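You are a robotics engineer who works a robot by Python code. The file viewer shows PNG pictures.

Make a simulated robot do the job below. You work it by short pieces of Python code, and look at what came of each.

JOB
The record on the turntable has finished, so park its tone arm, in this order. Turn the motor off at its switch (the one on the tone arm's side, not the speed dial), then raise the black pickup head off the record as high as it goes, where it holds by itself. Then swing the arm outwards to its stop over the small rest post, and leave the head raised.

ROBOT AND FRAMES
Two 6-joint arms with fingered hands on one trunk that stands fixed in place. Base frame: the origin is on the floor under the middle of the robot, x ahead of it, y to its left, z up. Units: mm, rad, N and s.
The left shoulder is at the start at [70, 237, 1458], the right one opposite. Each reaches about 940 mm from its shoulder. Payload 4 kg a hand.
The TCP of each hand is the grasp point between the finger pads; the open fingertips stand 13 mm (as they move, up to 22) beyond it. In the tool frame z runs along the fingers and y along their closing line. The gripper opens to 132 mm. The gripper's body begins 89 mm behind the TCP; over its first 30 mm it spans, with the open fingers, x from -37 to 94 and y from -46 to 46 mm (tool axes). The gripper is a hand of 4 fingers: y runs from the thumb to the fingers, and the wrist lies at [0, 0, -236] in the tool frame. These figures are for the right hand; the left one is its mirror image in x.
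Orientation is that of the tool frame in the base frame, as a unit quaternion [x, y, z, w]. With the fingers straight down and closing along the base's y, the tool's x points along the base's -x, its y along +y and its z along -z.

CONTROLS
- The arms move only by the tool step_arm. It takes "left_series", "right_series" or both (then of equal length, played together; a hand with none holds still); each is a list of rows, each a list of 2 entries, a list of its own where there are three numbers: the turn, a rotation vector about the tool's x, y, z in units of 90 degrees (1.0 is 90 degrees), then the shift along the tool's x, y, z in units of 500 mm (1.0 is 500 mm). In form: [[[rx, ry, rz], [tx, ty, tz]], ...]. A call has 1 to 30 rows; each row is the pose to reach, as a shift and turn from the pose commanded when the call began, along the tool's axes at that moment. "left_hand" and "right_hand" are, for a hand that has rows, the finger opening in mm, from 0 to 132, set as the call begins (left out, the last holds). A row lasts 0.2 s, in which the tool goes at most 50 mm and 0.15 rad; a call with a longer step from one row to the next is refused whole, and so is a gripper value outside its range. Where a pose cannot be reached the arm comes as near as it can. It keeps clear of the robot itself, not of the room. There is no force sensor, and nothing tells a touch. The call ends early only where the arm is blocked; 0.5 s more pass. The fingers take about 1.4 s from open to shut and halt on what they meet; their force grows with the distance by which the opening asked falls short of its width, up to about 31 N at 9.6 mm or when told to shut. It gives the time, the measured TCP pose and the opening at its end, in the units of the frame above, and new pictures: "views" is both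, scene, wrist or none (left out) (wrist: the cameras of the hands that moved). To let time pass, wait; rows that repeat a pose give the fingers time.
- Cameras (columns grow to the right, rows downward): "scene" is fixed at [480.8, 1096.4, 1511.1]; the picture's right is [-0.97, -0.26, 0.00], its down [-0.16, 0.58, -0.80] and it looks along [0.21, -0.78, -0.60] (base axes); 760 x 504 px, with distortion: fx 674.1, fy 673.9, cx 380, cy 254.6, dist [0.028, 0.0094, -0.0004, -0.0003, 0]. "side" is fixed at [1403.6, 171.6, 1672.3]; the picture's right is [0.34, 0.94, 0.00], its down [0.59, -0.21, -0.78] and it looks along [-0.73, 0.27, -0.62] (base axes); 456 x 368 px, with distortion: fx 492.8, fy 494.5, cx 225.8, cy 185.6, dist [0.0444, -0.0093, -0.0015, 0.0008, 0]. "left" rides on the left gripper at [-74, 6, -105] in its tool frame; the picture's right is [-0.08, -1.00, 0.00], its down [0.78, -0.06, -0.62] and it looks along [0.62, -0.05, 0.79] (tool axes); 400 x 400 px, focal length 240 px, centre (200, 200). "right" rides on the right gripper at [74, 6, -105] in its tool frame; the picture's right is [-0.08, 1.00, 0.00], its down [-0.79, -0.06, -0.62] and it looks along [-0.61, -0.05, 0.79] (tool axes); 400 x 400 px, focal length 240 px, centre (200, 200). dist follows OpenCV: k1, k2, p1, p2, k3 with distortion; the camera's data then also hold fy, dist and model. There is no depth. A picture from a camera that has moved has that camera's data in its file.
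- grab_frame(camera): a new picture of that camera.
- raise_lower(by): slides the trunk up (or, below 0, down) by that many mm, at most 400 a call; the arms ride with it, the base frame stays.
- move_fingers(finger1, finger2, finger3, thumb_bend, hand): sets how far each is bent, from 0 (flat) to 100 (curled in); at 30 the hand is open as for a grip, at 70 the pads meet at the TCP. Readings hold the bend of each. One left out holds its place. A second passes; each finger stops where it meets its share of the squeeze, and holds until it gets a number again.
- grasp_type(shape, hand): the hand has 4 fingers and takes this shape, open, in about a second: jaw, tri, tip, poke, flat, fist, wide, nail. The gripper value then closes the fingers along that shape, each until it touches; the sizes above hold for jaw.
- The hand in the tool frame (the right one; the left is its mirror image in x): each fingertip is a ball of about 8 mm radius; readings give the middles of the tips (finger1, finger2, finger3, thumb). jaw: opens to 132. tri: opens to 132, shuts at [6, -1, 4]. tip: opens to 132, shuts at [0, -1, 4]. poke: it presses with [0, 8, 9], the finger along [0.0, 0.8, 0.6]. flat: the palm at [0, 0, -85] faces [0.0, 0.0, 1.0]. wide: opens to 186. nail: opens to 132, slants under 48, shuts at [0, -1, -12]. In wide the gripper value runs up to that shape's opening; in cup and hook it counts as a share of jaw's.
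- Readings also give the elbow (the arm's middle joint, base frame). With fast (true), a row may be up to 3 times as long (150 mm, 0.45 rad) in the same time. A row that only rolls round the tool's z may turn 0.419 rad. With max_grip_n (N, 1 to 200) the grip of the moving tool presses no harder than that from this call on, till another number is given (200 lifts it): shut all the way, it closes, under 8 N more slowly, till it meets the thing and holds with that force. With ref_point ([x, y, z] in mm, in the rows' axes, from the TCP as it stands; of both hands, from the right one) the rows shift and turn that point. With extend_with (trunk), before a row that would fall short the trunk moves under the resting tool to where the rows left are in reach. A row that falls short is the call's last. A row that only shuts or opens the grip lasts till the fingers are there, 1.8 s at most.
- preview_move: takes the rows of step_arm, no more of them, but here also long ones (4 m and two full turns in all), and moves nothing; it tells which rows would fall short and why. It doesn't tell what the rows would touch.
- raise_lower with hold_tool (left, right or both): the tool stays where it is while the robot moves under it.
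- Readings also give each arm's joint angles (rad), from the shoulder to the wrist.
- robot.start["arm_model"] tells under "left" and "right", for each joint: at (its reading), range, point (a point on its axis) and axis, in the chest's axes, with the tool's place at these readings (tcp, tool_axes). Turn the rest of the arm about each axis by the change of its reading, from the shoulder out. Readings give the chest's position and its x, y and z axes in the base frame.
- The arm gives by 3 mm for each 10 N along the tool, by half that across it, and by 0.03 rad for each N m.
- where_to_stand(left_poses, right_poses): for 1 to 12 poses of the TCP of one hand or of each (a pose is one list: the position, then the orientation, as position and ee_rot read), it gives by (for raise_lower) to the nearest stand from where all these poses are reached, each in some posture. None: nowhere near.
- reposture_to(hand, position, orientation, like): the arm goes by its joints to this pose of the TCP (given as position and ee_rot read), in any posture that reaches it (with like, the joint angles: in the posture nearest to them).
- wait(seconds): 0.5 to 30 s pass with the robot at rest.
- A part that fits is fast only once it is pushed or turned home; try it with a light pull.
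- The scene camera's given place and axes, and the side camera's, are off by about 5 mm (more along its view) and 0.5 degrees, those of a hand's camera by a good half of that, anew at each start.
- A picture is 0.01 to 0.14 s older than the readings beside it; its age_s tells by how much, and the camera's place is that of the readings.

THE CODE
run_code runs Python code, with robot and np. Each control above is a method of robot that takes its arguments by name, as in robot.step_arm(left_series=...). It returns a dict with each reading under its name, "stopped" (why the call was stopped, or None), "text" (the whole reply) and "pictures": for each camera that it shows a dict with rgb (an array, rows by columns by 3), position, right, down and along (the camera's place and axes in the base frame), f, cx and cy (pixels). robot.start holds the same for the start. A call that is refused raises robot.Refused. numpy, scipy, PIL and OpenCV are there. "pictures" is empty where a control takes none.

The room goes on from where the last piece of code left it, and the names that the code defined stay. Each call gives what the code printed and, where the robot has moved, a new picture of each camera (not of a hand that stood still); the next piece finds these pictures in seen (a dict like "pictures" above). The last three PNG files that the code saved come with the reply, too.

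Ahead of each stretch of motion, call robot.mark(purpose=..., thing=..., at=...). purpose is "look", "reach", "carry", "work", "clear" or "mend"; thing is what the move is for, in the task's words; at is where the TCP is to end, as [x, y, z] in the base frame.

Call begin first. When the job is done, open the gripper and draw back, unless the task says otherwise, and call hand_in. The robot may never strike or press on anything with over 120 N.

Request:
begin()

```text
The code runs in /workdir/runs/start0.
t: 0.0
left_position: [404.5, 529.9, 1059.9]
left_ee_rot: [0.001, 1.0, 0.0, 0.001]
left_grip_width: 131.7
left_shape: jaw
left_bend: [30.0, 30.0, 30.0, 30.0]
left_fingertips: [[-23.2, 73.6, 4.7], [0.4, 73.6, 4.9], [23.5, 73.9, 5.3], [-0.1, -75.2, 4.7]]
left_joint angles: [-0.333, 1.426, 0.0, 1.847, -1.803, 1.288, -1.288]
left_elbow: [84.4, 590.7, 1398.0]
right_position: [699.6, -236.5, 1110.6]
right_ee_rot: [0.0, 1.0, 0.0, -0.001]
right_grip_width: 131.9
right_shape: jaw
right_bend: [30.0, 30.0, 30.0, 30.0]
right_fingertips: [[23.1, 74.4, 5.6], [0.2, 73.7, 4.9], [-23.0, 74.6, 5.6], [-0.2, -75.5, 4.3]]
right_joint angles: [0.89, 0.0, 0.0, 1.044, 0.0, -1.934, -1.571]
right_elbow: [366.0, -233.2, 1255.7]
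trunk travel left (down, up): [-940.0, 0.0]
chest position: [1.2, 0.7, 1458.3]
chest axes: [[1.0, 0.0, -0.0003], [0.0, 1.0, -0.0001], [0.0003, 0.0001, 1.0]]
at 0 s; pictures: scene, right, left, side
```

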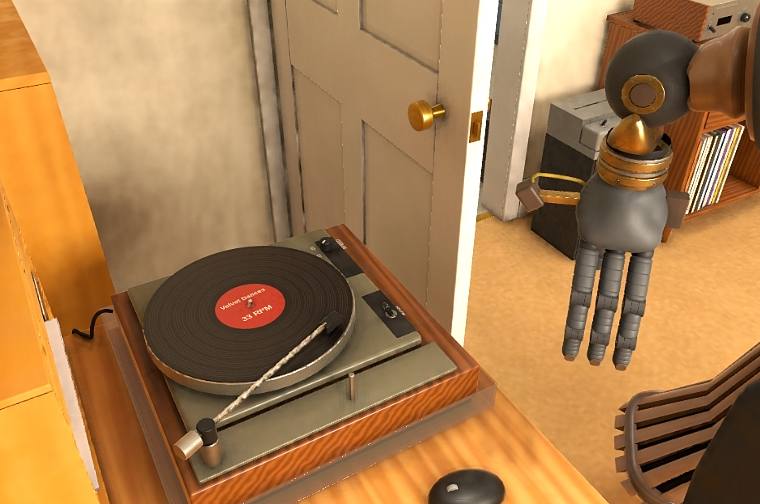

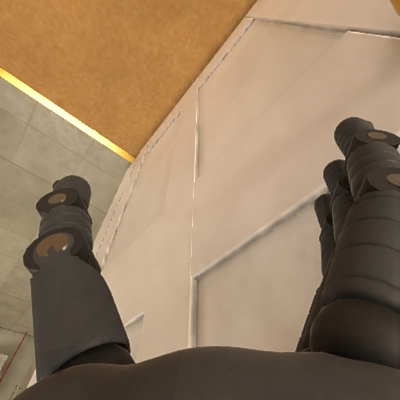

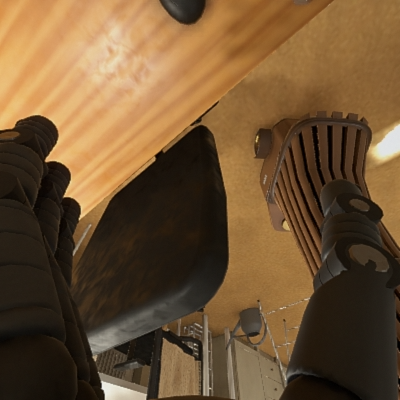

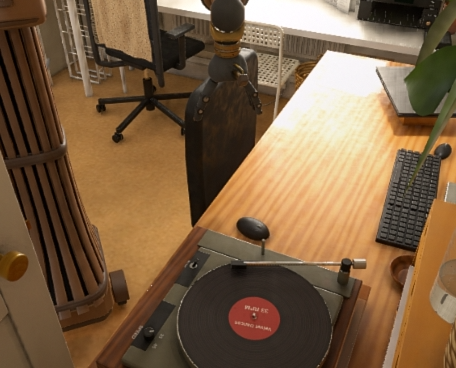

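```python
from PIL import Image
import cv2, json
S=robot.start
print(S.keys())
for k,v in S['pictures'].items():
    print(k,{a:(b if a!='rgb' else b.shape) for a,b in v.items()})
print(S['arm_model'])
def crop(p,box,s,name):
    im=Image.fromarray(p['rgb'] if isinstance(p,dict) else p).crop(box)
    im=im.resize((int(im.width*s),int(im.height*s)),Image.LANCZOS); im.save(name); return im
crop(S['pictures']['scene'],(280,200,500,420),5,'a.png')
crop(S['pictures']['scene'],(100,200,500,504),3,'b.png')
crop(S['pictures']['side'],(100,200,400,368),4,'c.png')
```

```text
dict_keys(['stopped', 'text', 't', 'left_position', 'left_ee_rot', 'left_grip_width', 'left_shape', 'left_bend', 'left_fingertips', 'left_joint angles', 'left_elbow', 'right_position', 'right_ee_rot', 'right_grip_width', 'right_shape', 'right_bend', 'right_fingertips', 'right_joint angles', 'right_elbow', 'trunk travel left (down, up)', 'chest position', 'chest axes', 'pictures', 'arm_model'])
scene {'position': array([ 480.8, 1096.4, 1511.1]), 'right': array([-0.9653, -0.2612,  0.    ]), 'down': array([-0.1557,  0.5755, -0.8029]), 'along': array([ 0.2097, -0.775 , -0.5962]), 'f': 674.1, 'cx': 380.0, 'cy': 254.6, 'fy': 673.9, 'dist': array([ 0.028 ,  0.0094, -0.0004, -0.0003,  0.    ]), 'model': 'radial', 'age_s': 0.086, 'rgb': (504, 760, 3)}
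right {'position': array([ 625.4, -229.3, 1215.1]), 'right': array([ 0.0764,  0.9971, -0.001 ]), 'down': array([ 0.7841, -0.0595,  0.6177]), 'along': array([ 0.6158, -0.0479, -0.7864]), 'f': 240.4, 'cx': 200.0, 'cy': 200.0, 'age_s': 0.023, 'rgb': (400, 400, 3)}
left {'position': array([ 478.6,  535. , 1165.5]), 'right': array([ 0.0759, -0.9971, -0.0015]), 'down': array([-0.7866, -0.0608,  0.6146]), 'along': array([-0.6129, -0.0454, -0.7888]), 'f': 240.4, 'cx': 200.0, 'cy': 200.0, 'age_s': 0.021, 'rgb': (400, 400, 3)}
side {'position': array([1403.6,  171.6, 1672.3]), 'right': array([0.3398, 0.9405, 0.    ]), 'down': array([ 0.5871, -0.2122, -0.7812]), 'along': array([-0.7347,  0.2655, -0.6243]), 'f': 492.8, 'cx': 225.8, 'cy': 185.6, 'fy': 494.5, 'dist': array([ 0.0444, -0.0093, -0.0015,  0.0008,  0.    ]), 'model': 'radial', 'age_s': 0.104, 'rgb': (368, 456, 3)}
{'left': {'at': [-0.33406, 1.42558, 0.0, 1.84691, -1.80345, 1.28753, -1.28753], 'range': [[-1.15192, 2.96706], [-0.40143, 2.56563], [0.0, 0.0], [0.03491, 2.51327], [-2.86234, 2.86234], [-2.00713, 2.00713], [-3.00197, 3.00197]], 'point': [[69.5, 163.6, 0.3], [69.5, 236.6, 0.3], [64.4, 342.9, -14.4], [82.1, 591.2, -58.9], [189.5, 591.5, -96.2], [403.7, 528.8, -160.7], [403.8, 528.8, -215.7]], 'axis': [[0.0, -1.0, -0.0001], [0.9448, 0.0, -0.3275], [0.0, 0.0, 0.0], [-0.3241, -0.1446, -0.9349], [-0.922, 0.2697, 0.2779], [0.281, 0.9597, 0.0008], [-0.0018, -0.0003, 1.0]], 'slides': [False, False, False, False, False, False, False], 'tcp': [404.1, 528.9, -397.1], 'tool_axes': [[-1.0, 0.0016, -0.0018], [0.0016, 1.0, 0.0003], [0.0018, 0.0003, -1.0]]}, 'right': {'at': [0.88959, 0.0, 0.0, 1.04371, -0.00017, -1.93313, -1.5708], 'range': [[-1.15192, 2.96706], [-0.40143, 2.56563], [0.0, 0.0], [0.03491, 2.51327], [-2.86234, 2.86234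], [-2.00713, 2.00713], [-3.00197, 3.00197]], 'point': [[69.5, -163.9, 0.3], [69.5, -236.9, 0.3], [153.1, -236.9, -67.4], [367.7, -236.9, -201.1], [481.0, -236.9, -191.5], [698.2, -236.9, -109.1], [698.2, -236.9, -164.1]], 'axis': [[0.0, -1.0, -0.0001], [-0.6295, 0.0001, -0.777], [0.0, 0.0, 0.0], [0.0, -1.0, -0.0001], [0.9349, -0.0001, 0.3549], [-0.0001, -1.0, 0.0], [0.0004, 0.0, -1.0]], 'slides': [False, False, False, False, False, False, False], 'tcp': [698.2, -236.9, -345.4], 'tool_axes': [[-1.0, 0.0, -0.0004], [0.0, 1.0, 0.0], [0.0004, 0.0, -1.0]]}}
at 0 s; pictures: a.png, b.png, c.png
```

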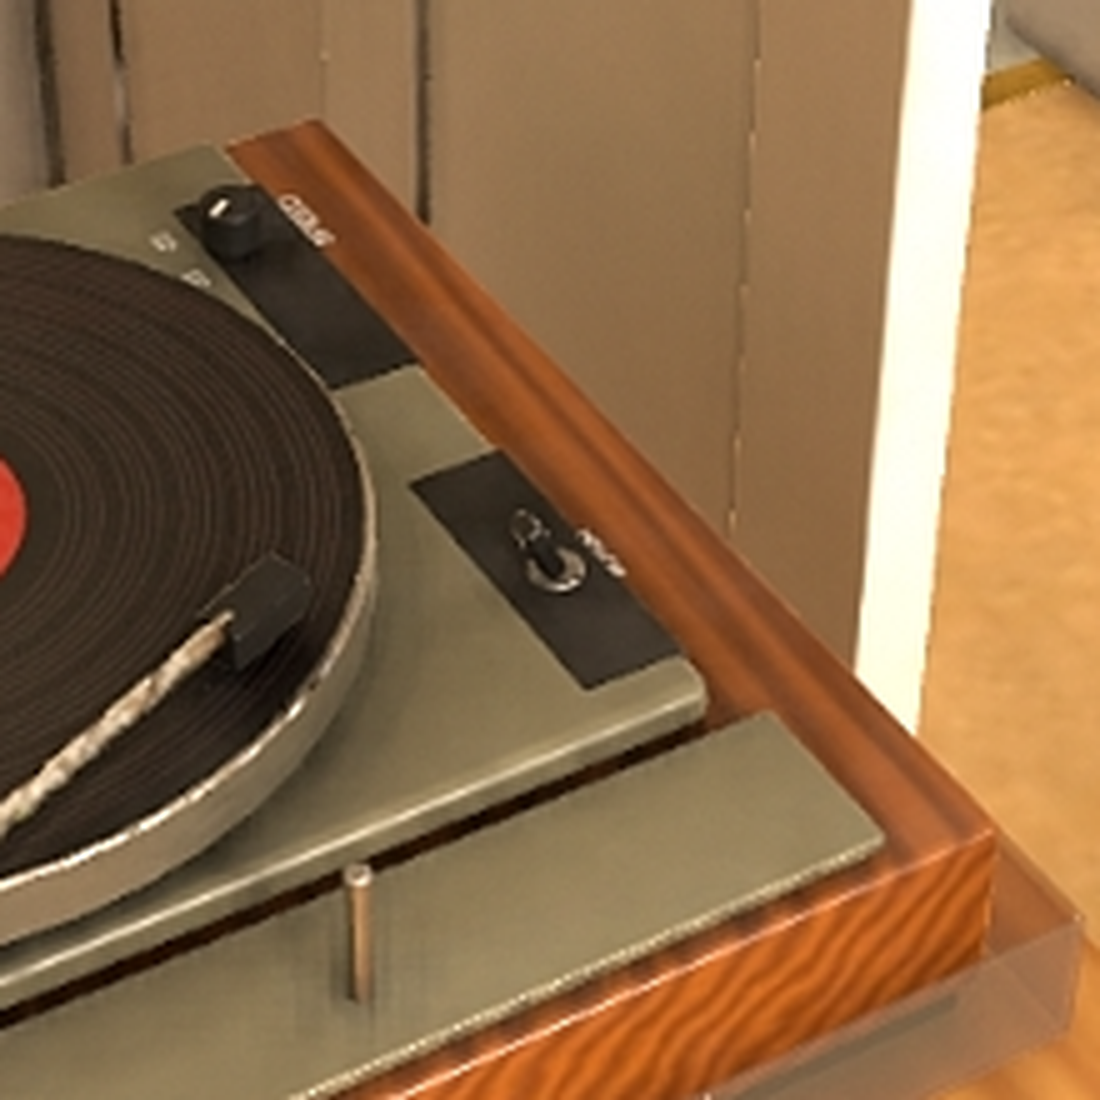

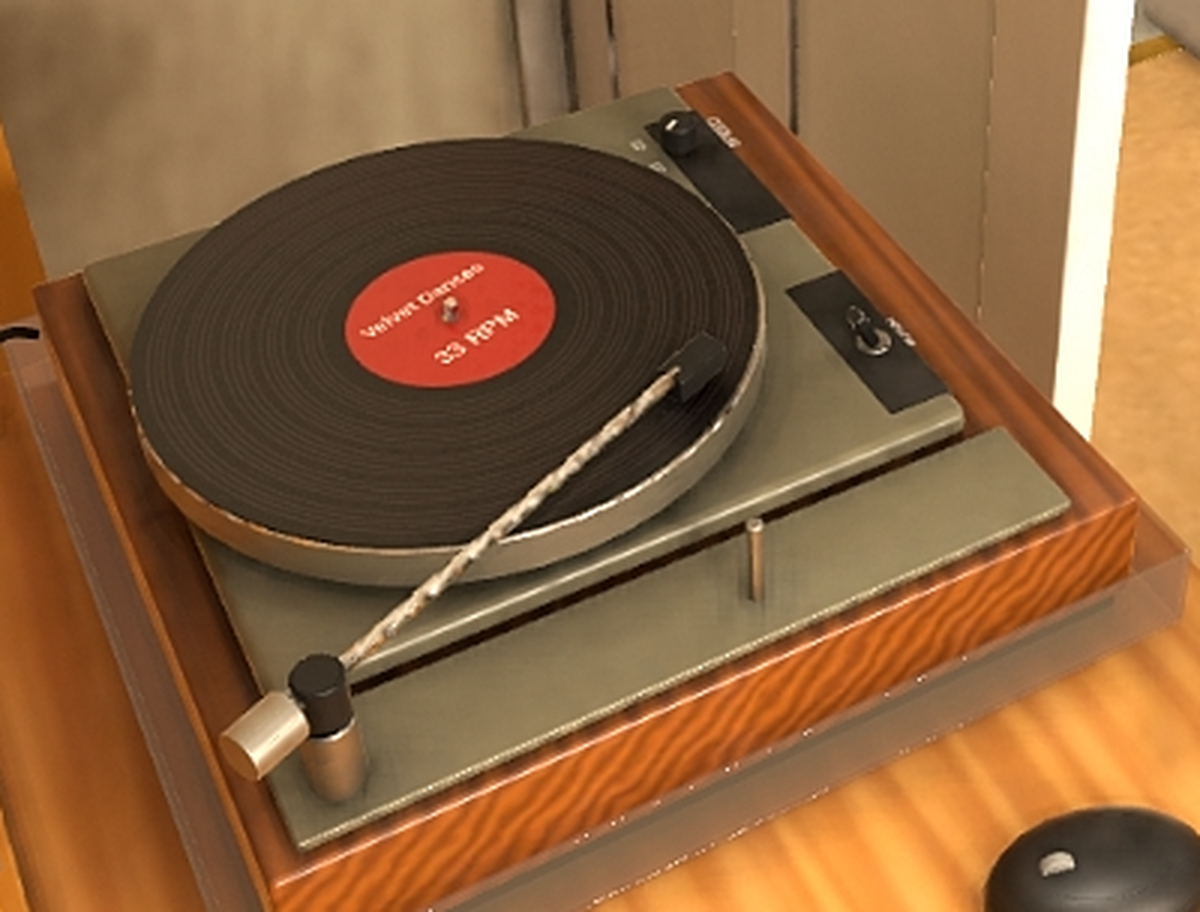

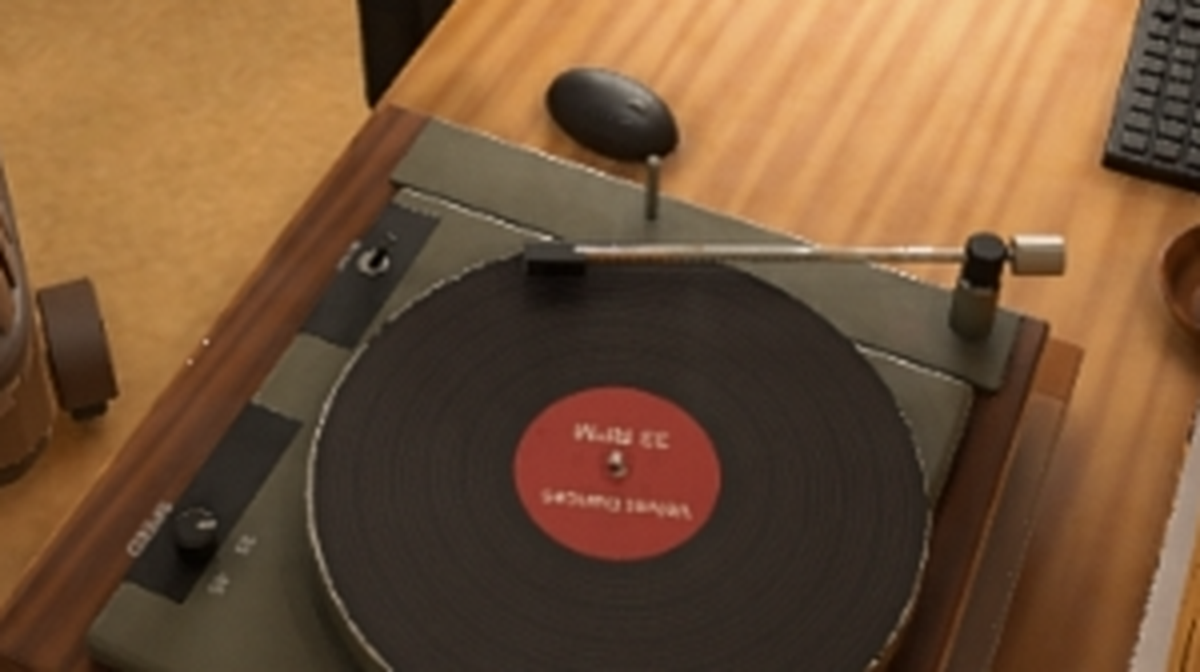

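```python
fr={'scene':[],'side':[]}
for i in range(8):
    for c in fr:
        r=robot.grab_frame(camera=c)
        fr[c].append(r['pictures'][c]['rgb'].astype(float))
print(r['text'], r.get('t'))
avg={c:np.mean(fr[c],0).astype(np.uint8) for c in fr}
crop(avg['scene'],(360,280,420,340),16,'a.png')
crop(avg['side'],(170,240,220,290),20,'b.png')
Image.fromarray(np.hstack([f[260:350,200:300] for f in fr['scene']]).astype(np.uint8)).resize((1600,180)).save('c.png')
```

```text
taken None
at 9 s; pictures: a.png, b.png, c.png
```

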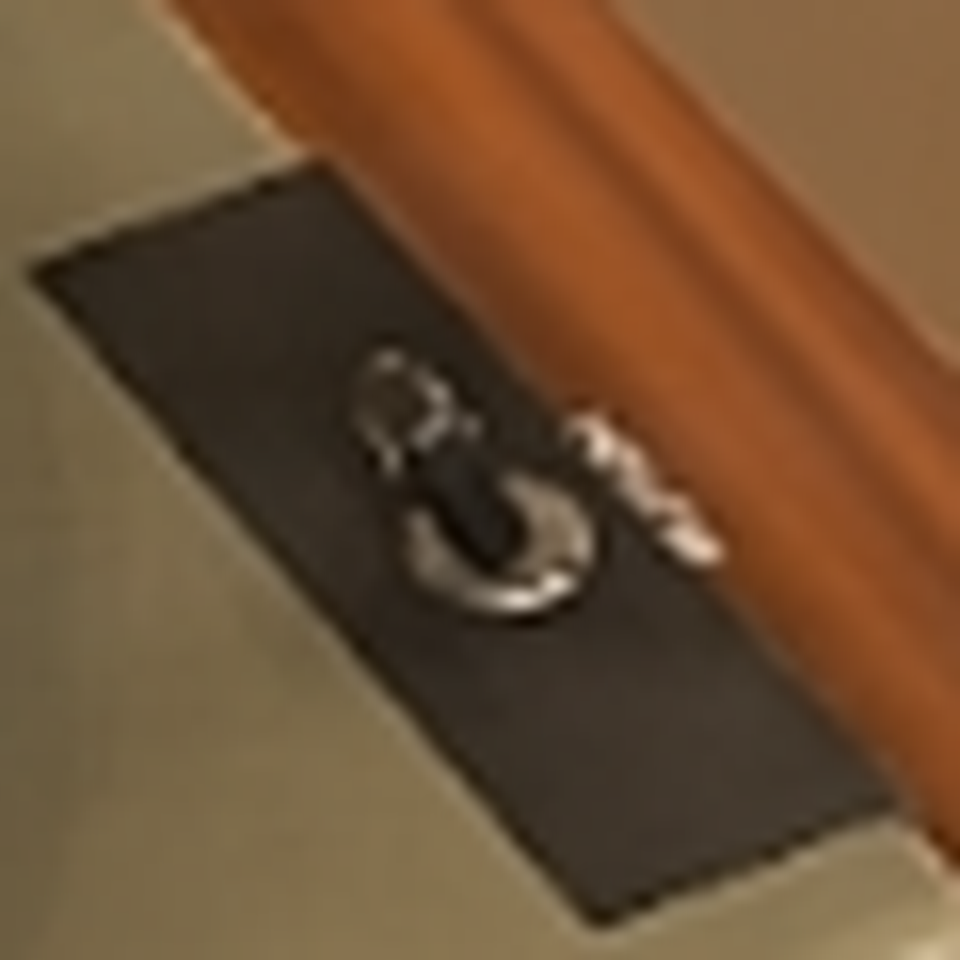

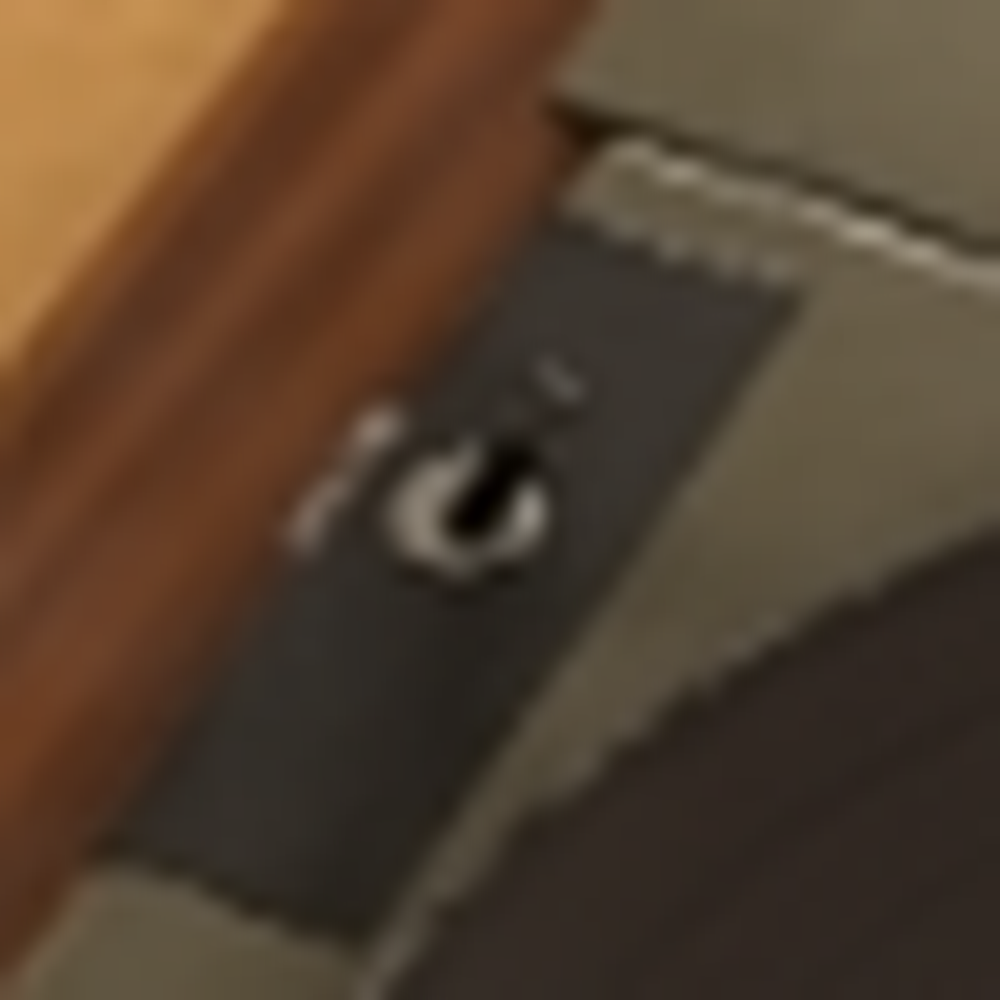

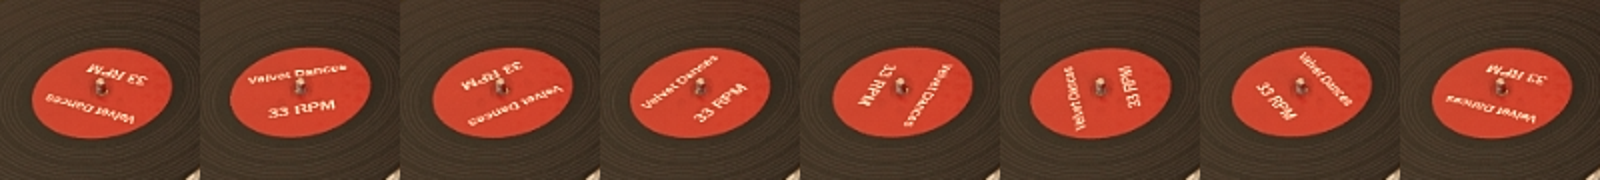

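```python
P0=S['pictures']
def ray(p,u,v):
    fx=p['f'];fy=p.get('fy',fx)
    if 'dist' in p:
        K=np.array([[fx,0,p['cx']],[0,fy,p['cy']],[0,0,1]])
        x,y=cv2.undistortPoints(np.array([[[u,v]]],float),K,np.array(p['dist']))[0,0]
    else: x,y=(u-p['cx'])/fx,(v-p['cy'])/fy
    d=x*p['right']+y*p['down']+p['along']
    return np.array(p['position']),d/np.linalg.norm(d)
def proj(p,X):
    d=np.array(X,float)-p['position']
    x,y,z=d@p['right'],d@p['down'],d@p['along']
    x/=z;y/=z
    if 'dist' in p:
        k1,k2,p1,p2,k3=p['dist'];r2=x*x+y*y
        f=1+k1*r2+k2*r2*r2+k3*r2**3
        x,y=x*f+2*p1*x*y+p2*(r2+2*x*x),y*f+p1*(r2+2*y*y)+2*p2*x*y
    return np.array([p['f']*x+p['cx'],p.get('fy',p['f'])*y+p['cy']])
def tri(*obs):
    A=np.zeros((3,3));b=np.zeros(3);R=[]
    for p,u,v in obs:
        o,d=ray(p,u,v);M=np.eye(3)-np.outer(d,d);A+=M;b+=M@o;R.append((o,M))
    X=np.linalg.solve(A,b)
    return X,[round(float(np.linalg.norm(M@(X-o))),1) for o,M in R]
def onz(p,u,v,z):
    o,d=ray(p,u,v);return o+d*(z-o[2])/d[2]
sc,sd=P0['scene'],P0['side']
np.set_printoptions(precision=1,suppress=True)
pts={
'swbase':((360+500/16,280+543/16),(170+467/20,240+510/20)),
'swtip':((360+405/16,280+405/16),(170+545/20,240+400/20)),
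'plate_a':((360+28/16,280+272/16),(170+360/20,240+945/20)),
'plate_b':((360+322/16,280+158/16),(170+95/20,240+850/20)),
'plate_c':((360+900/16,280+805/16),(170+555/20,240+212/20)),
'plate_d':((360+597/16,280+930/16),(170+805/20,240+290/20)),
'posttop':((280+359/5,200+873/5),(100+654/4,200+160/4)),
'postbot':((280+360/5,200+998/5),(100+652/4,200+217/4)),
'pivottop':((100+317/3,200+675/3),(100+986/4,200+246/4)),
'spindle':((100+451/3,200+302/3),(100+616/4,200+456/4)),
'label':((100+450/3,200+318/3),(100+617/4,200+473/4)),
'dial':((280+229/5,200+207/5),(100+196/4,200+523/4)),
'woodcorner':((280+993/5,200+832/5),(100+388/4,200+104/4)),
'tubeend':((280+226/5,200+622/5),(100+577/4,200+250/4)),
'cw_end':((100+240/3,200+757/3),(100+1064/4,200+255/4)),
}
T={}
for k,(a,b) in pts.items():
    X,e=tri((sc,a[0]-.5,a[1]-.5),(sd,b[0]-.5,b[1]-.5));T[k]=X;print(k,X,e)
crop(avg['scene'],(305,295,365,355),16,'a.png')
crop(avg['side'],(215,245,275,285),16,'b.png')
crop(avg['scene'],(160,395,250,485),10,'c.png')
```

```text
swbase [664.  359.2 836.8] [0.5, 0.5]
swtip [671.1 367.2 859. ] [0.4, 0.4]
plate_a [718.4 330.7 834.9] [0.3, 0.3]
plate_b [695.6 307.  835. ] [0.7, 0.7]
plate_c [620.6 382.6 834.6] [1.0, 1.0]
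plate_d [643.1 406.2 835.2] [0.8, 0.8]
posttop [674.6 524.6 871.9] [1.1, 1.1]
postbot [675.2 525.4 825.4] [1.1, 1.1]
pivottop [809.1 658.  888.6] [1.0, 1.0]
spindle [858.2 425.7 874.5] [0.5, 0.5]
label [860.2 425.7 863.7] [0.7, 0.7]
dial [811.1 226.4 852.6] [0.7, 0.7]
woodcorner [522.4 411.4 816.1] [0.1, 0.1]
tubeend [733.6 454.2 882.9] [0.6, 0.6]
cw_end [823.2 696.6 882.4] [2.3, 2.3]
at 9 s; pictures: a.png, b.png, c.png
```

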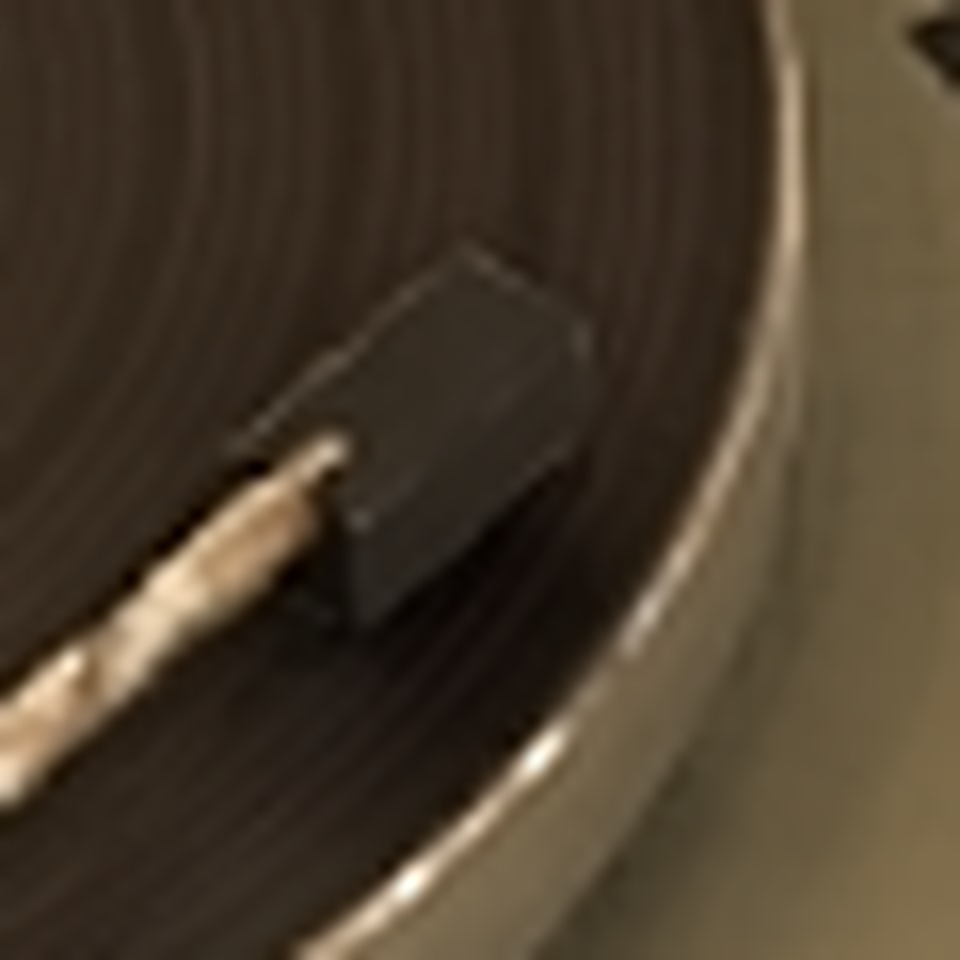

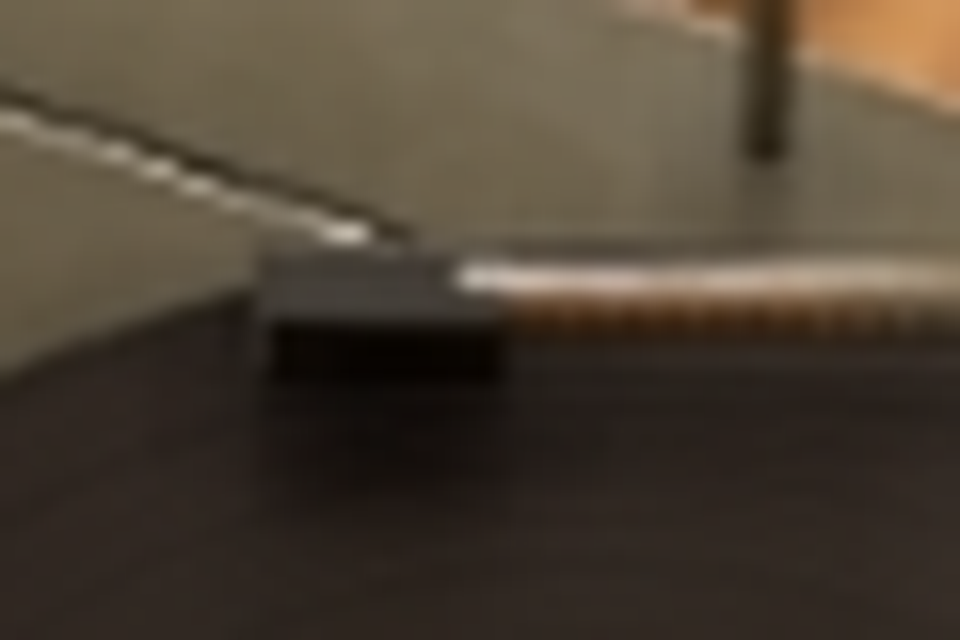

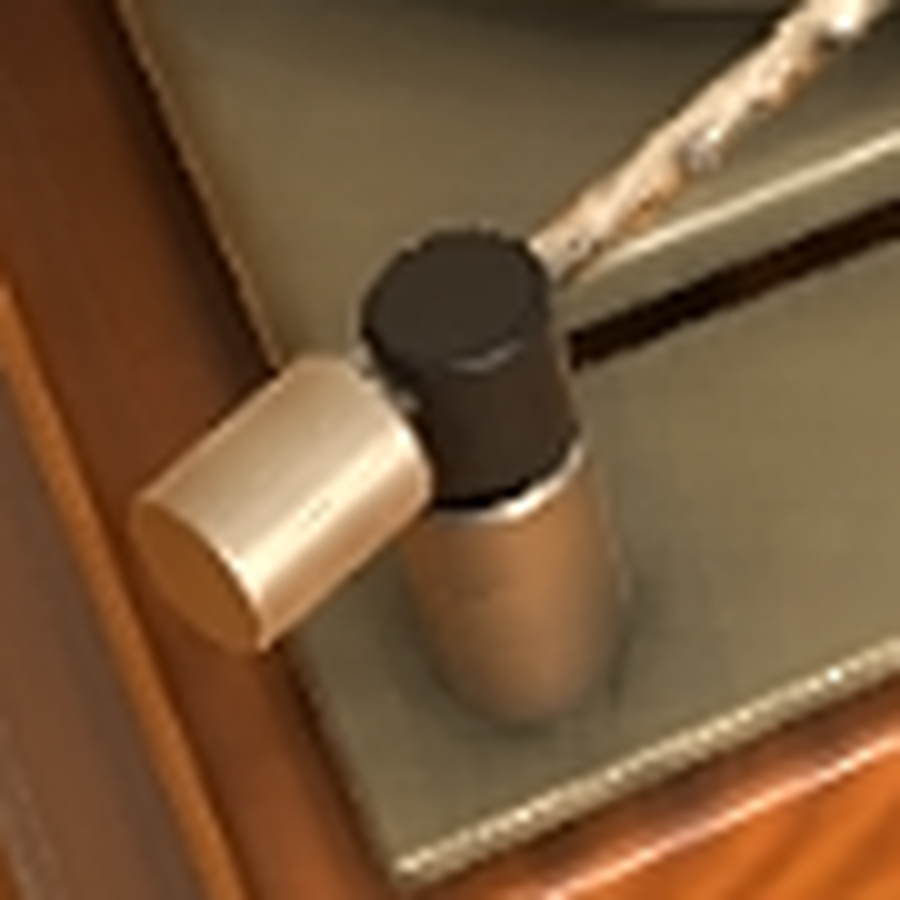

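```python
from scipy.spatial.transform import Rotation as Rot, Slerp
hp={'fi':((468,248),(265,322)),'fo':((585,320),(260,250)),'bo':((360,520),(505,255)),'bi':((230,445),(505,325))}
H={}
for k,(a,b) in hp.items():
    H[k],e=tri((sc,305+a[0]/16-.5,295+a[1]/16-.5),(sd,215+b[0]/16-.5,245+b[1]/16-.5));print(k,H[k],e)
Hc=np.mean(list(H.values()),0);print('head top centre',Hc)
for z in range(866,876,2): print(z,(proj(sc,[*H['bo'][:2],z])+.5-[305,295])*16,(proj(sd,[*H['bi'][:2],z])+.5-[215,245])*16)
print('knob',tri((sc,420,115),(sd,14,265)))
print('mouse',tri((sc,466,490),(sd,253,228)))
def Rdown(yang):
    a=np.radians(yang);y=np.array([np.cos(a),np.sin(a),0]);z=np.array([0,0,-1.]);return Rot.from_matrix(np.c_[np.cross(y,z),y,z])
cmd={'p':np.array(S['left_position'],float),'R':Rdown(90)}
def rows_of(poses):
    out=[]
    for p,R in poses:
        out.append([list(map(float,(cmd['R'].inv()*R).as_rotvec()/(np.pi/2))),list(map(float,cmd['R'].inv().apply(np.array(p)-cmd['p'])/500))])
    return out
def line(p0,R0,p1,R1,n,ease=True):
    sl=Slerp([0,1],Rot.concatenate([R0,R1]));o=[]
    for i in range(1,n+1):
        s=i/n
        if ease: s=0.5*s+0.5*(s*s*(3-2*s))
        o.append((np.array(p0)+(np.array(p1)-np.array(p0))*s,sl(s)))
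    return o
def go(poses,**kw):
    global last
    r=robot.step_arm(left_series=rows_of(poses),**kw)
    cmd['p'],cmd['R']=np.array(poses[-1][0],float),poses[-1][1]
    last=r
    print('stopped',r['stopped'],'cmd',cmd['p'],'meas',r['left_position'],r['left_ee_rot'],'w',r['left_grip_width'],'tips',r['left_fingertips'])
    return r
bdir=T['plate_a']-T['plate_b']+T['plate_d']-T['plate_c'];bdir[2]=0;bdir/=np.linalg.norm(bdir)
rdir=T['plate_d']-T['plate_a']+T['plate_c']-T['plate_b'];rdir[2]=0;rdir/=np.linalg.norm(rdir)
print(np.degrees(np.arctan2(bdir[1],bdir[0])),np.degrees(np.arctan2(rdir[1],rdir[0])))
hov=np.array([688,384,945.])
ps=line(cmd['p'],cmd['R'],hov,Rdown(135),10)
print(robot.preview_move(left_series=rows_of(ps+[((688,384,858),Rdown(135)),((650,345,858),Rdown(135)),((727,438,882),Rdown(160)),((727,438,960),Rdown(160)),((645,495,960),Rdown(135))]))['text'])
```

```text
fi [731.  425.3 883.5] [1.5, 1.5]
fo [718.3 429.8 882.4] [0.9, 0.9]
bo [729.5 460.1 882.4] [1.8, 1.8]
bi [742.6 455.1 883.8] [1.5, 1.5]
head top centre [730.3 442.6 883. ]
866 [351.  672.9] [492.6 408.8]
868 [349.9 655.9] [493.  398.7]
870 [348.8 638.9] [493.3 388.6]
872 [347.7 621.9] [493.7 378.5]
874 [346.6 604.7] [494.  368.4]
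knob (array([ 699.6,   19.5, 1001.6]), [0.2, 0.2])
mouse (array([511.3, 569.9, 748.9]), [3.0, 3.0])
46.151356294699305 134.84582584907338
left hand would fall short: row 8, 9, 10, 11, 12, 13, 14, 15 (row 8: joint 4 at its end (1 is at the shoulder); short by 15.0 mm and 0.035 rad; another posture of the arm reaches the last pose; with extend_with the robot looks for a place from which the rows are in reach)
left fingertips at the last pose, as now bent (base frame): [[609.0, 562.0, 955.0], [593.0, 546.0, 955.0], [576.0, 530.0, 955.0], [699.0, 440.0, 957.0]]
at 12 s; pictures: scene, side
```

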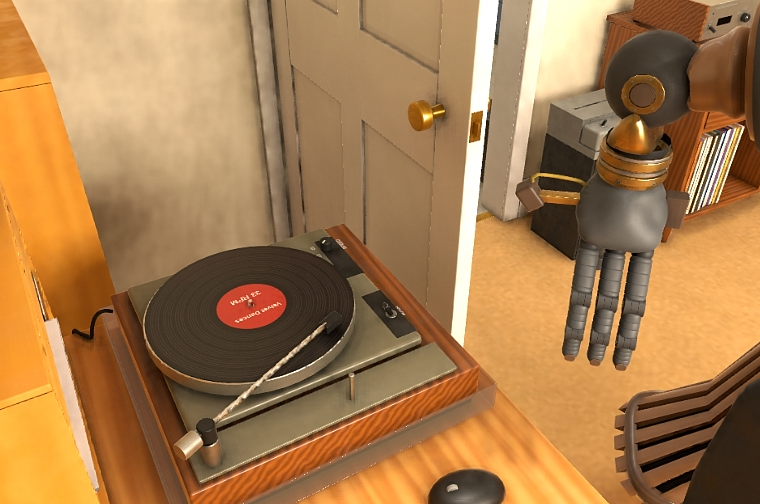

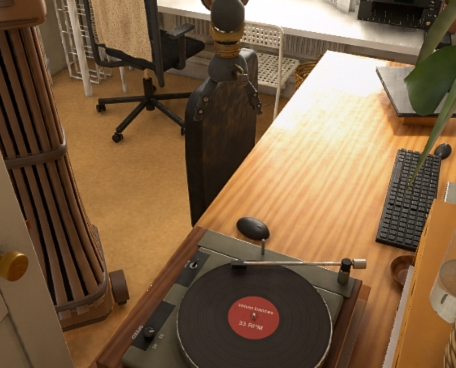

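```python
def Rt(yang,tilt):
    # lean about the closing line; positive: the wrist leans to the deck's front (tool +x side)
    return Rdown(yang)*Rot.from_rotvec([0,-np.radians(tilt),0])
print(Rt(135,20).apply([0,0,1])*100)
for tilt in (0,15,25):
    L=[((690,386,858),Rt(135,tilt)),((650,345,858),Rt(135,tilt)),((730,442,882),Rt(160,tilt)),((733,452,970),Rt(160,tilt-15)),((650,500,970),Rt(135,tilt-15))]
    print(tilt,robot.where_to_stand(left_poses=[list(map(float,p))+list(map(float,R.as_quat())) for p,R in L])['text'])
    for dz in (150,200,250):
        print(dz,[round(np.linalg.norm(np.array(p)+R.apply([0,0,-236])-[70,237,1458-dz])) for p,R in L])
rc=P0['right']
print('door foot',onz(rc,250,15,10),onz(rc,133,163,10),'knob',onz(rc,396,3,1001))
lc=P0['left']
print('chair',tri((lc,205,127),(sd,255,97)), tri((lc,185,8),(sd,253,228)))
```

```text
[ 24.2  24.2 -94. ]
0 by: None
150 [673, 628, 717, 744, 703]
200 [658, 612, 705, 739, 697]
250 [648, 601, 697, 736, 694]
15 by: None
150 [627, 585, 685, 704, 645]
200 [611, 567, 672, 699, 639]
250 [599, 554, 663, 697, 637]
25 by: None
150 [603, 563, 670, 681, 608]
200 [585, 544, 656, 675, 601]
250 [571, 529, 646, 673, 599]
door foot [652.4 -33.3  10. ] [1273.4 -662.3   10. ] knob [ 631.3  -94.6 1001. ]
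chair (array([ 481.4,  552.3, 1138.6]), [22.1, 22.1]) (array([487. , 569.5, 724.6]), [12.9, 12.9])
at 16 s; pictures: scene, side
```

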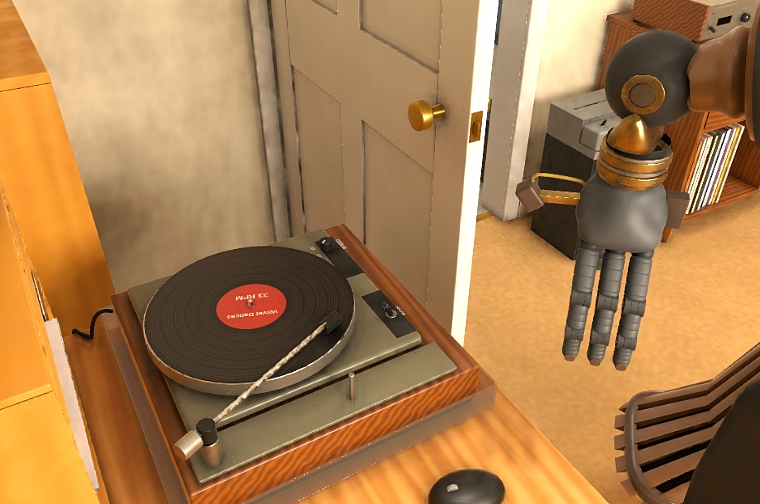

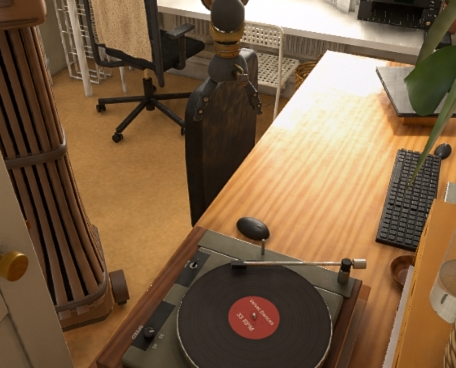

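```python
from scipy.optimize import least_squares
M=S['arm_model']['left'];q0=np.array(M['at']);rng=np.array(M['range'])
chest0=np.array(S['chest position'])
def fk(q,dz=0,full=False):
    R=Rot.identity();t=np.zeros(3);P=[]
    for i in range(7):
        ax=np.array(M['axis'][i]);pt=np.array(M['point'][i])
        P.append(R.apply(pt)+t+chest0+[0,0,dz])
        if i==2: continue
        Ri=Rot.from_rotvec(ax/np.linalg.norm(ax)*(q[i]-q0[i]))
        t=R.apply(pt-Ri.apply(pt))+t;R=R*Ri
    p=R.apply(M['tcp'])+t+chest0+[0,0,dz]
    Rr=R*Rot.from_matrix(np.array(M['tool_axes']).T)
    return (p,Rr,P) if full else (p,Rr)
idx=[0,1,3,4,5,6]
def ik(p,R,qi,dz=0):
    def f(x):
        q=np.zeros(7);q[idx]=x;a,b=fk(q,dz)
        return np.r_[a-p,(b*R.inv()).as_rotvec()*300]
    s=least_squares(f,np.array(qi)[idx],method='lm');q=np.zeros(7);q[idx]=s.x
    return q,np.linalg.norm(s.fun)
def margin(q): return np.min(np.minimum(q-rng[:,0],rng[:,1]-q)[idx])
np.set_printoptions(precision=2,suppress=True,linewidth=160)
def chain(L,dz,qi,n=5,pr=True):
    q=qi.copy();p,R=fk(q,dz);mm=9;ee=0
    for p1,R1 in L:
        for pp,RR in line(p,R,p1,R1,n,False):
            q,e=ik(pp,RR,q,dz);mm=min(mm,margin(q));ee=max(ee,e)
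        p,R=p1,R1
        if pr: print('  ',np.array(p1),q,round(e,1),round(margin(q),2))
    return mm,ee
for dz in (0,-100,-200):
  for tilt in (25,40):
    L=[((690,386,858),Rt(135,tilt)),((650,345,858),Rt(135,tilt)),((730,442,882),Rt(160,tilt)),((733,452,970),Rt(160,tilt-10)),((650,500,970),Rt(135,tilt-10))]
    print(dz,tilt);chain(L,dz,q0)
```

```text
0 25
   [690 386 858] [ 0.59  0.12  0.    0.74 -3.36  1.02 -0.75] 0.0 -0.5
   [650 345 858] [ 0.42  0.07  0.    1.03 -3.4   1.14 -0.73] 0.0 -0.54
   [730 442 882] [ 0.95  0.16  0.    0.18 -3.5   0.92 -0.28] 24.3 -0.64
   [733 452 970] [ 1.09  0.22  0.    0.18 -3.27  1.14 -0.5 ] 5.8 -0.41
   [650 500 970] [ 1.49  0.38  0.   -0.71 -3.28  0.55 -1.04] 0.0 -0.74
0 40
   [690 386 858] [ 0.47  0.07  0.    0.85 -3.68  0.86 -0.54] 0.0 -0.82
   [650 345 858] [ 0.31  0.    0.    1.09 -3.73  0.96 -0.55] 0.0 -0.87
   [730 442 882] [ 0.9   0.09  0.    0.18 -3.89  0.88  0.01] 21.3 -1.03
   [733 452 970] [ 1.23  0.15  0.   -0.18 -3.69  0.87 -0.17] 0.0 -0.82
   [650 500 970] [ 1.52  0.34  0.   -0.92 -4.17  0.24 -0.15] 0.0 -1.31
-100 25
   [690 386 858] [ 0.53  0.15  0.    1.14 -3.3   1.34 -0.83] 0.0 -0.44
   [650 345 858] [ 0.4   0.08  0.    1.35 -3.37  1.43 -0.81] 0.0 -0.5
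   [730 442 882] [ 0.87  0.17  0.    0.6  -3.43  1.29 -0.42] 0.0 -0.57
   [733 452 970] [ 0.98  0.25  0.    0.69 -3.23  1.55 -0.55] 0.0 -0.36
   [650 500 970] [ 0.61  0.46  0.    1.27 -2.9   1.69 -0.96] 0.0 -0.04
-100 40
   [690 386 858] [ 0.4   0.08  0.    1.25 -3.57  1.16 -0.72] 0.0 -0.71
   [650 345 858] [ 0.28  0.    0.    1.43 -3.65  1.22 -0.73] 0.0 -0.78
   [730 442 882] [ 0.77  0.1   0.    0.71 -3.74  1.23 -0.27] 0.0 -0.88
   [733 452 970] [ 0.83  0.18  0.    0.91 -3.49  1.51 -0.49] 0.0 -0.63
   [650 500 970] [ 0.44  0.44  0.    1.48 -3.06  1.54 -0.88] 0.0 -0.2
-200 25
   [690 386 858] [ 0.58  0.17  0.    1.35 -3.28  1.6  -0.88] 0.0 -0.42
   [650 345 858] [ 0.46  0.09  0.    1.55 -3.35  1.69 -0.87] 0.0 -0.49
   [730 442 882] [ 0.86  0.19  0.    0.92 -3.4   1.58 -0.51] 0.0 -0.54
   [733 452 970] [ 1.05  0.26  0.    0.85 -3.23  1.77 -0.59] 0.0 -0.37
   [650 500 970] [ 0.73  0.5   0.    1.37 -2.88  1.91 -0.97] 0.0 -0.02
-200 40
   [690 386 858] [ 0.44  0.1   0.    1.48 -3.52  1.41 -0.84] 0.0 -0.66
   [650 345 858] [ 0.33  0.    0.    1.65 -3.62  1.46 -0.86] 0.0 -0.75
   [730 442 882] [ 0.76  0.11  0.    1.02 -3.69  1.48 -0.45] 0.0 -0.83
   [733 452 970] [ 0.91  0.19  0.    1.06 -3.49  1.71 -0.58] 0.0 -0.63
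   [650 500 970] [ 0.57  0.49  0.    1.6  -3.02  1.76 -0.92] 0.0 -0.16
at 16 s; pictures: none, as the robot has not moved
```

```python
qA=np.array([0.53,0.15,0,1.14,-0.16,-1.34,2.31])
for dz in (-120,-150):
    L=[((688,384,950),Rt(135,10)),((690,386,858),Rt(135,10)),((650,345,858),Rt(135,10)),((730,442,920),Rt(160,25)),((730,442,882),Rt(160,25)),((733,452,970),Rt(160,15)),((740,480,1020),Rt(160,20)),((650,500,970),Rt(135,15))]
    print(dz);chain(L,dz,qA)
for nm,R,qi in (('A',Rt(135,10),qA),('B',Rt(-45,-10),qA-[0,0,0,0,0,0,np.pi])):
    q1,e=ik(np.array([680,380,1090.]),R,qi,0);print(nm,q1,e)
    for s in np.linspace(0,1,9):
        p,RR,P=fk(q0+(q1-q0)*s,0,True);print('   ',p,P[3],P[5])
```

```text
-120
   [688 384 950] [ 0.73  0.23  0.    1.16  0.06 -1.77  2.23] 0.0 0.24
   [690 386 858] [ 0.7   0.21  0.    0.95  0.05 -1.52  2.23] 0.0 0.48
   [650 345 858] [ 0.54  0.16  0.    1.23  0.02 -1.64  2.29] 0.0 0.36
   [730 442 920] [ 0.85  0.18  0.    0.82 -0.27 -1.47  2.67] 0.0 0.34
   [730 442 882] [ 0.86  0.17  0.    0.69 -0.28 -1.36  2.7 ] 0.0 0.3
   [733 452 970] [ 0.98  0.25  0.    0.74 -0.08 -1.6   2.58] 0.0 0.41
   [ 740  480 1020] [ 1.02  0.27  0.    0.79 -0.15 -1.64  2.55] 0.0 0.37
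   [650 500 970] [ 0.63  0.47  0.    1.3   0.25 -1.74  2.18] 0.0 0.27
-150
   [688 384 950] [ 0.76  0.23  0.    1.2   0.07 -1.83  2.23] 0.0 0.17
   [690 386 858] [ 0.71  0.21  0.    1.03  0.06 -1.61  2.23] 0.0 0.4
   [650 345 858] [ 0.56  0.16  0.    1.29  0.03 -1.72  2.28] 0.0 0.28
   [730 442 920] [ 0.86  0.19  0.    0.89 -0.26 -1.55  2.64] 0.0 0.36
   [730 442 882] [ 0.85  0.18  0.    0.8  -0.27 -1.45  2.67] 0.0 0.33
   [733 452 970] [ 1.    0.26  0.    0.8  -0.08 -1.67  2.57] 0.0 0.34
   [ 740  480 1020] [ 1.05  0.28  0.    0.83 -0.16 -1.7   2.53] 0.0 0.31
   [650 500 970] [ 0.66  0.49  0.    1.33  0.26 -1.8   2.18] 0.0 0.2
A [ 0.73  0.23  0.    1.24  0.07 -1.83  2.24] 2.9078795323330694e-13
    [ 405.3  529.6 1061.2] [  83.3  591.9 1399.4] [ 404.9  529.5 1297.6]
    [ 524.78  462.74 1099.1 ] [  80.57  580.22 1350.39] [ 416.89  544.65 1292.85]
    [ 629.64  455.89 1191.96] [  91.36  560.89 1302.83] [ 433.75  550.9  1284.07]
    [ 691.19  513.53 1281.73] [ 114.72  534.34 1260.52] [ 457.28  546.86 1273.97]
    [ 709.46  599.64 1313.55] [ 148.69  501.16 1226.86] [ 488.16  531.48 1265.97]
    [ 706.11  656.76 1270.34] [ 190.43  462.08 1204.55] [ 525.71  504.12 1263.79]
    [ 701.83  638.18 1182.59] [ 236.46  417.99 1195.39] [ 567.84  464.61 1270.91]
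    [ 698.3   534.69 1106.95] [ 282.9   369.86 1200.13] [ 611.1   413.27 1290.08]
    [ 680.  380. 1090.] [ 325.82  318.78 1218.43] [ 651.03  350.94 1322.81]
B [ 0.73  0.23  0.    1.24  0.07 -1.83 -0.9 ] 5.876616327828962e-13
    [ 405.3  529.6 1061.2] [  83.3  591.9 1399.4] [ 404.9  529.5 1297.6]
    [ 524.78  462.73 1099.1 ] [  80.57  580.23 1350.39] [ 416.88  544.63 1292.84]
    [ 629.63  455.87 1191.94] [  91.34  560.9  1302.84] [ 433.74  550.86 1284.07]
    [ 691.17  513.5  1281.7 ] [ 114.69  534.35 1260.53] [ 457.26  546.81 1273.98]
    [ 709.44  599.57 1313.5 ] [ 148.65  501.17 1226.87] [ 488.12  531.43 1265.99]
    [ 706.11  656.66 1270.31] [ 190.38  462.1  1204.54] [ 525.66  504.08 1263.81]
    [ 701.84  638.09 1182.59] [ 236.39  418.02 1195.36] [ 567.76  464.58 1270.93]
    [ 698.31  534.64 1106.97] [ 282.82  369.9  1200.09] [ 611.01  413.27 1290.09]
    [ 680.  380. 1090.] [ 325.74  318.82 1218.36] [ 650.93  350.97 1322.8 ]
at 16 s; pictures: none, as the robot has not moved
```

```python
robot.mark(purpose='reach',thing='motor switch',at=[686,382,955])
r=robot.grasp_type(shape='tip',hand='left');print(r['left_fingertips'],r['left_bend'])
R=Rt(135,10);p=np.array([686,382,1080.])
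q1,e=ik(p,R,qA,0)
r=robot.reposture_to(hand='left',position=list(map(float,p)),orientation=list(map(float,R.as_quat())),like=list(map(float,q1)))
print(r['text'])
if r['stopped'] is None and np.linalg.norm(np.array(r['left_position'])-p)<10:
    r=robot.raise_lower(by=-125);print(r['text'])
last=r
```

```text
[[-22.6, 102.3, -12.1], [0.4, 73.6, 4.9], [23.8, 101.9, -11.4], [-0.1, -75.2, 4.7]] [2.0, 30.0, 2.0, 25.0]
t: 23.5
left_position: [687.3, 381.8, 1079.5]
left_ee_rot: [-0.381, 0.921, 0.033, 0.079]
left_grip_width: 131.8
left_shape: tip
left_bend: [1.0, 30.0, 1.0, 30.0]
left_fingertips: [[-23.0, 102.6, -11.5], [0.4, 73.6, 4.9], [22.8, 102.9, -12.0], [-0.1, -75.2, 4.7]]
left_joint angles: [0.74, 0.229, 0.0, 1.187, 0.066, -1.798, 2.231]
left_elbow: [328.8, 317.5, 1220.3]
right_position: [699.4, -236.7, 1110.4]
right_ee_rot: [0.0, 1.0, 0.0, -0.001]
right_grip_width: 131.9
right_shape: jaw
right_bend: [30.0, 30.0, 30.0, 30.0]
right_fingertips: [[23.1, 74.4, 5.6], [0.2, 73.7, 4.9], [-23.0, 74.6, 5.6], [-0.2, -75.5, 4.3]]
right_joint angles: [0.888, 0.0, 0.0, 1.045, 0.0, -1.934, -1.571]
right_elbow: [366.0, -233.2, 1255.7]
trunk travel left (down, up): [-940.0, 0.0]
chest position: [1.4, 0.6, 1458.3]
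chest axes: [[1.0, 0.0, -0.0005], [0.0, 1.0, -0.0001], [0.0005, 0.0001, 1.0]]
t: 25.9
left_position: [686.0, 382.3, 955.4]
left_ee_rot: [-0.38, 0.921, 0.032, 0.08]
left_grip_width: 131.8
left_shape: tip
left_bend: [1.0, 30.0, 1.0, 30.0]
left_fingertips: [[-23.0, 102.6, -11.5], [0.4, 73.6, 4.9], [22.8, 102.9, -12.0], [-0.1, -75.2, 4.7]]
left_joint angles: [0.738, 0.227, 0.0, 1.185, 0.066, -1.796, 2.229]
left_elbow: [329.2, 320.5, 1099.1]
right_position: [698.7, -236.7, 987.4]
right_ee_rot: [0.0, 1.0, 0.0, -0.001]
right_grip_width: 131.9
right_shape: jaw
right_bend: [30.0, 30.0, 30.0, 30.0]
right_fingertips: [[23.1, 74.4, 5.6], [0.2, 73.7, 4.9], [-23.0, 74.6, 5.6], [-0.2, -75.5, 4.3]]
right_joint angles: [0.888, 0.0, 0.0, 1.044, 0.0, -1.932, -1.571]
right_elbow: [369.6, -237.4, 1131.4]
trunk travel left (down, up): [-815.0, 125.0]
chest position: [-0.0, 0.7, 1332.7]
chest axes: [[1.0, 0.0, 0.0], [0.0, 1.0, 0.0], [0.0, 0.0, 1.0]]
at 26 s; pictures: scene, right, left, side
```

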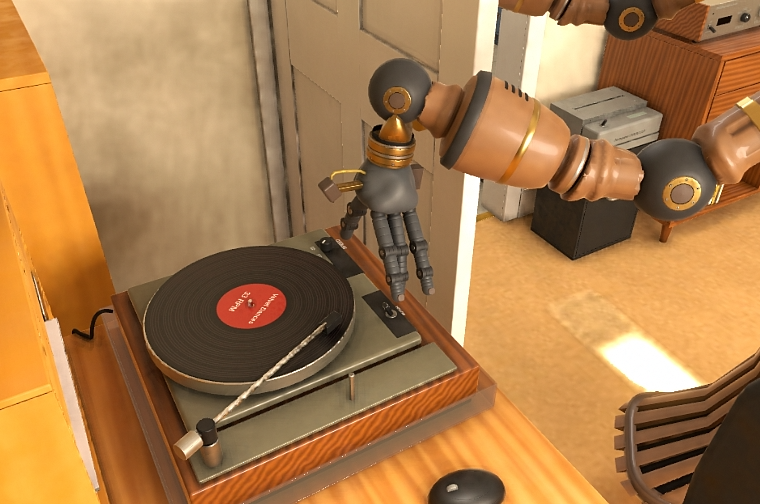

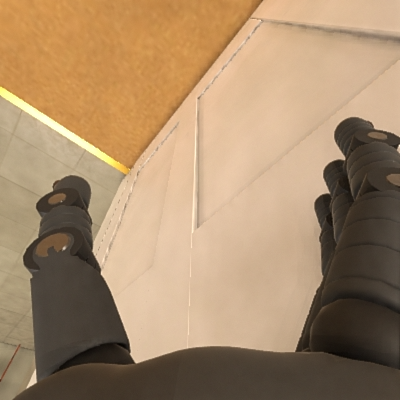

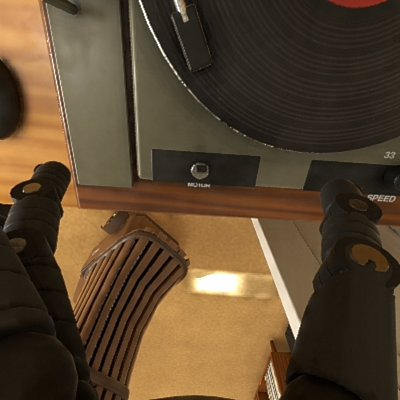

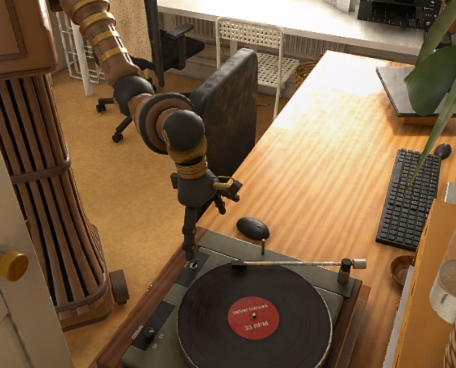

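```python
L1=seen['left'];sc1=seen['scene'];sd1=seen['side'];r1=last
print({a:b for a,b in L1.items() if a!='rgb'})
def tipsw(r):
    R=Rot.from_quat(r['left_ee_rot']);return np.array(r['left_position'])+R.apply(r['left_fingertips'])
def over(p,pts,box,s,name,gain=1.0,rad=None):
    from PIL import ImageDraw
    a=(255*np.clip(p['rgb']/255.,0,1)**(1/gain)).astype(np.uint8)
    im=Image.fromarray(a).crop(box);im=im.resize((int(im.width*s),int(im.height*s)),Image.BICUBIC);d=ImageDraw.Draw(im)
    for X in pts:
        u=(proj(p,X)+.5-box[:2])*s
        rr=3 if rad is None else rad*p['f']/((np.array(X)-p['position'])@p['along'])*s
        d.ellipse([u[0]-rr,u[1]-rr,u[0]+rr,u[1]+rr],outline=(0,255,0))
    if name: im.save(name)
    return im
over(L1,list(T.values())+list(H.values()),(140,0,280,210),6,'a.png',1.5)
over(sc1,tipsw(r1),(320,190,450,320),8,'b.png',1.4,8)
over(sd1,tipsw(r1),(160,170,260,280),9,'c.png',1.4,8)
```

```text
{'position': array([ 720.1,  425.1, 1072.7]), 'right': array([ 0.76, -0.65,  0.01]), 'down': array([-0.58, -0.66,  0.47]), 'along': array([-0.3 , -0.36, -0.88]), 'f': 240.4, 'cx': 200.0, 'cy': 200.0, 'age_s': 0.036}
at 26 s; pictures: a.png, b.png, c.png
```

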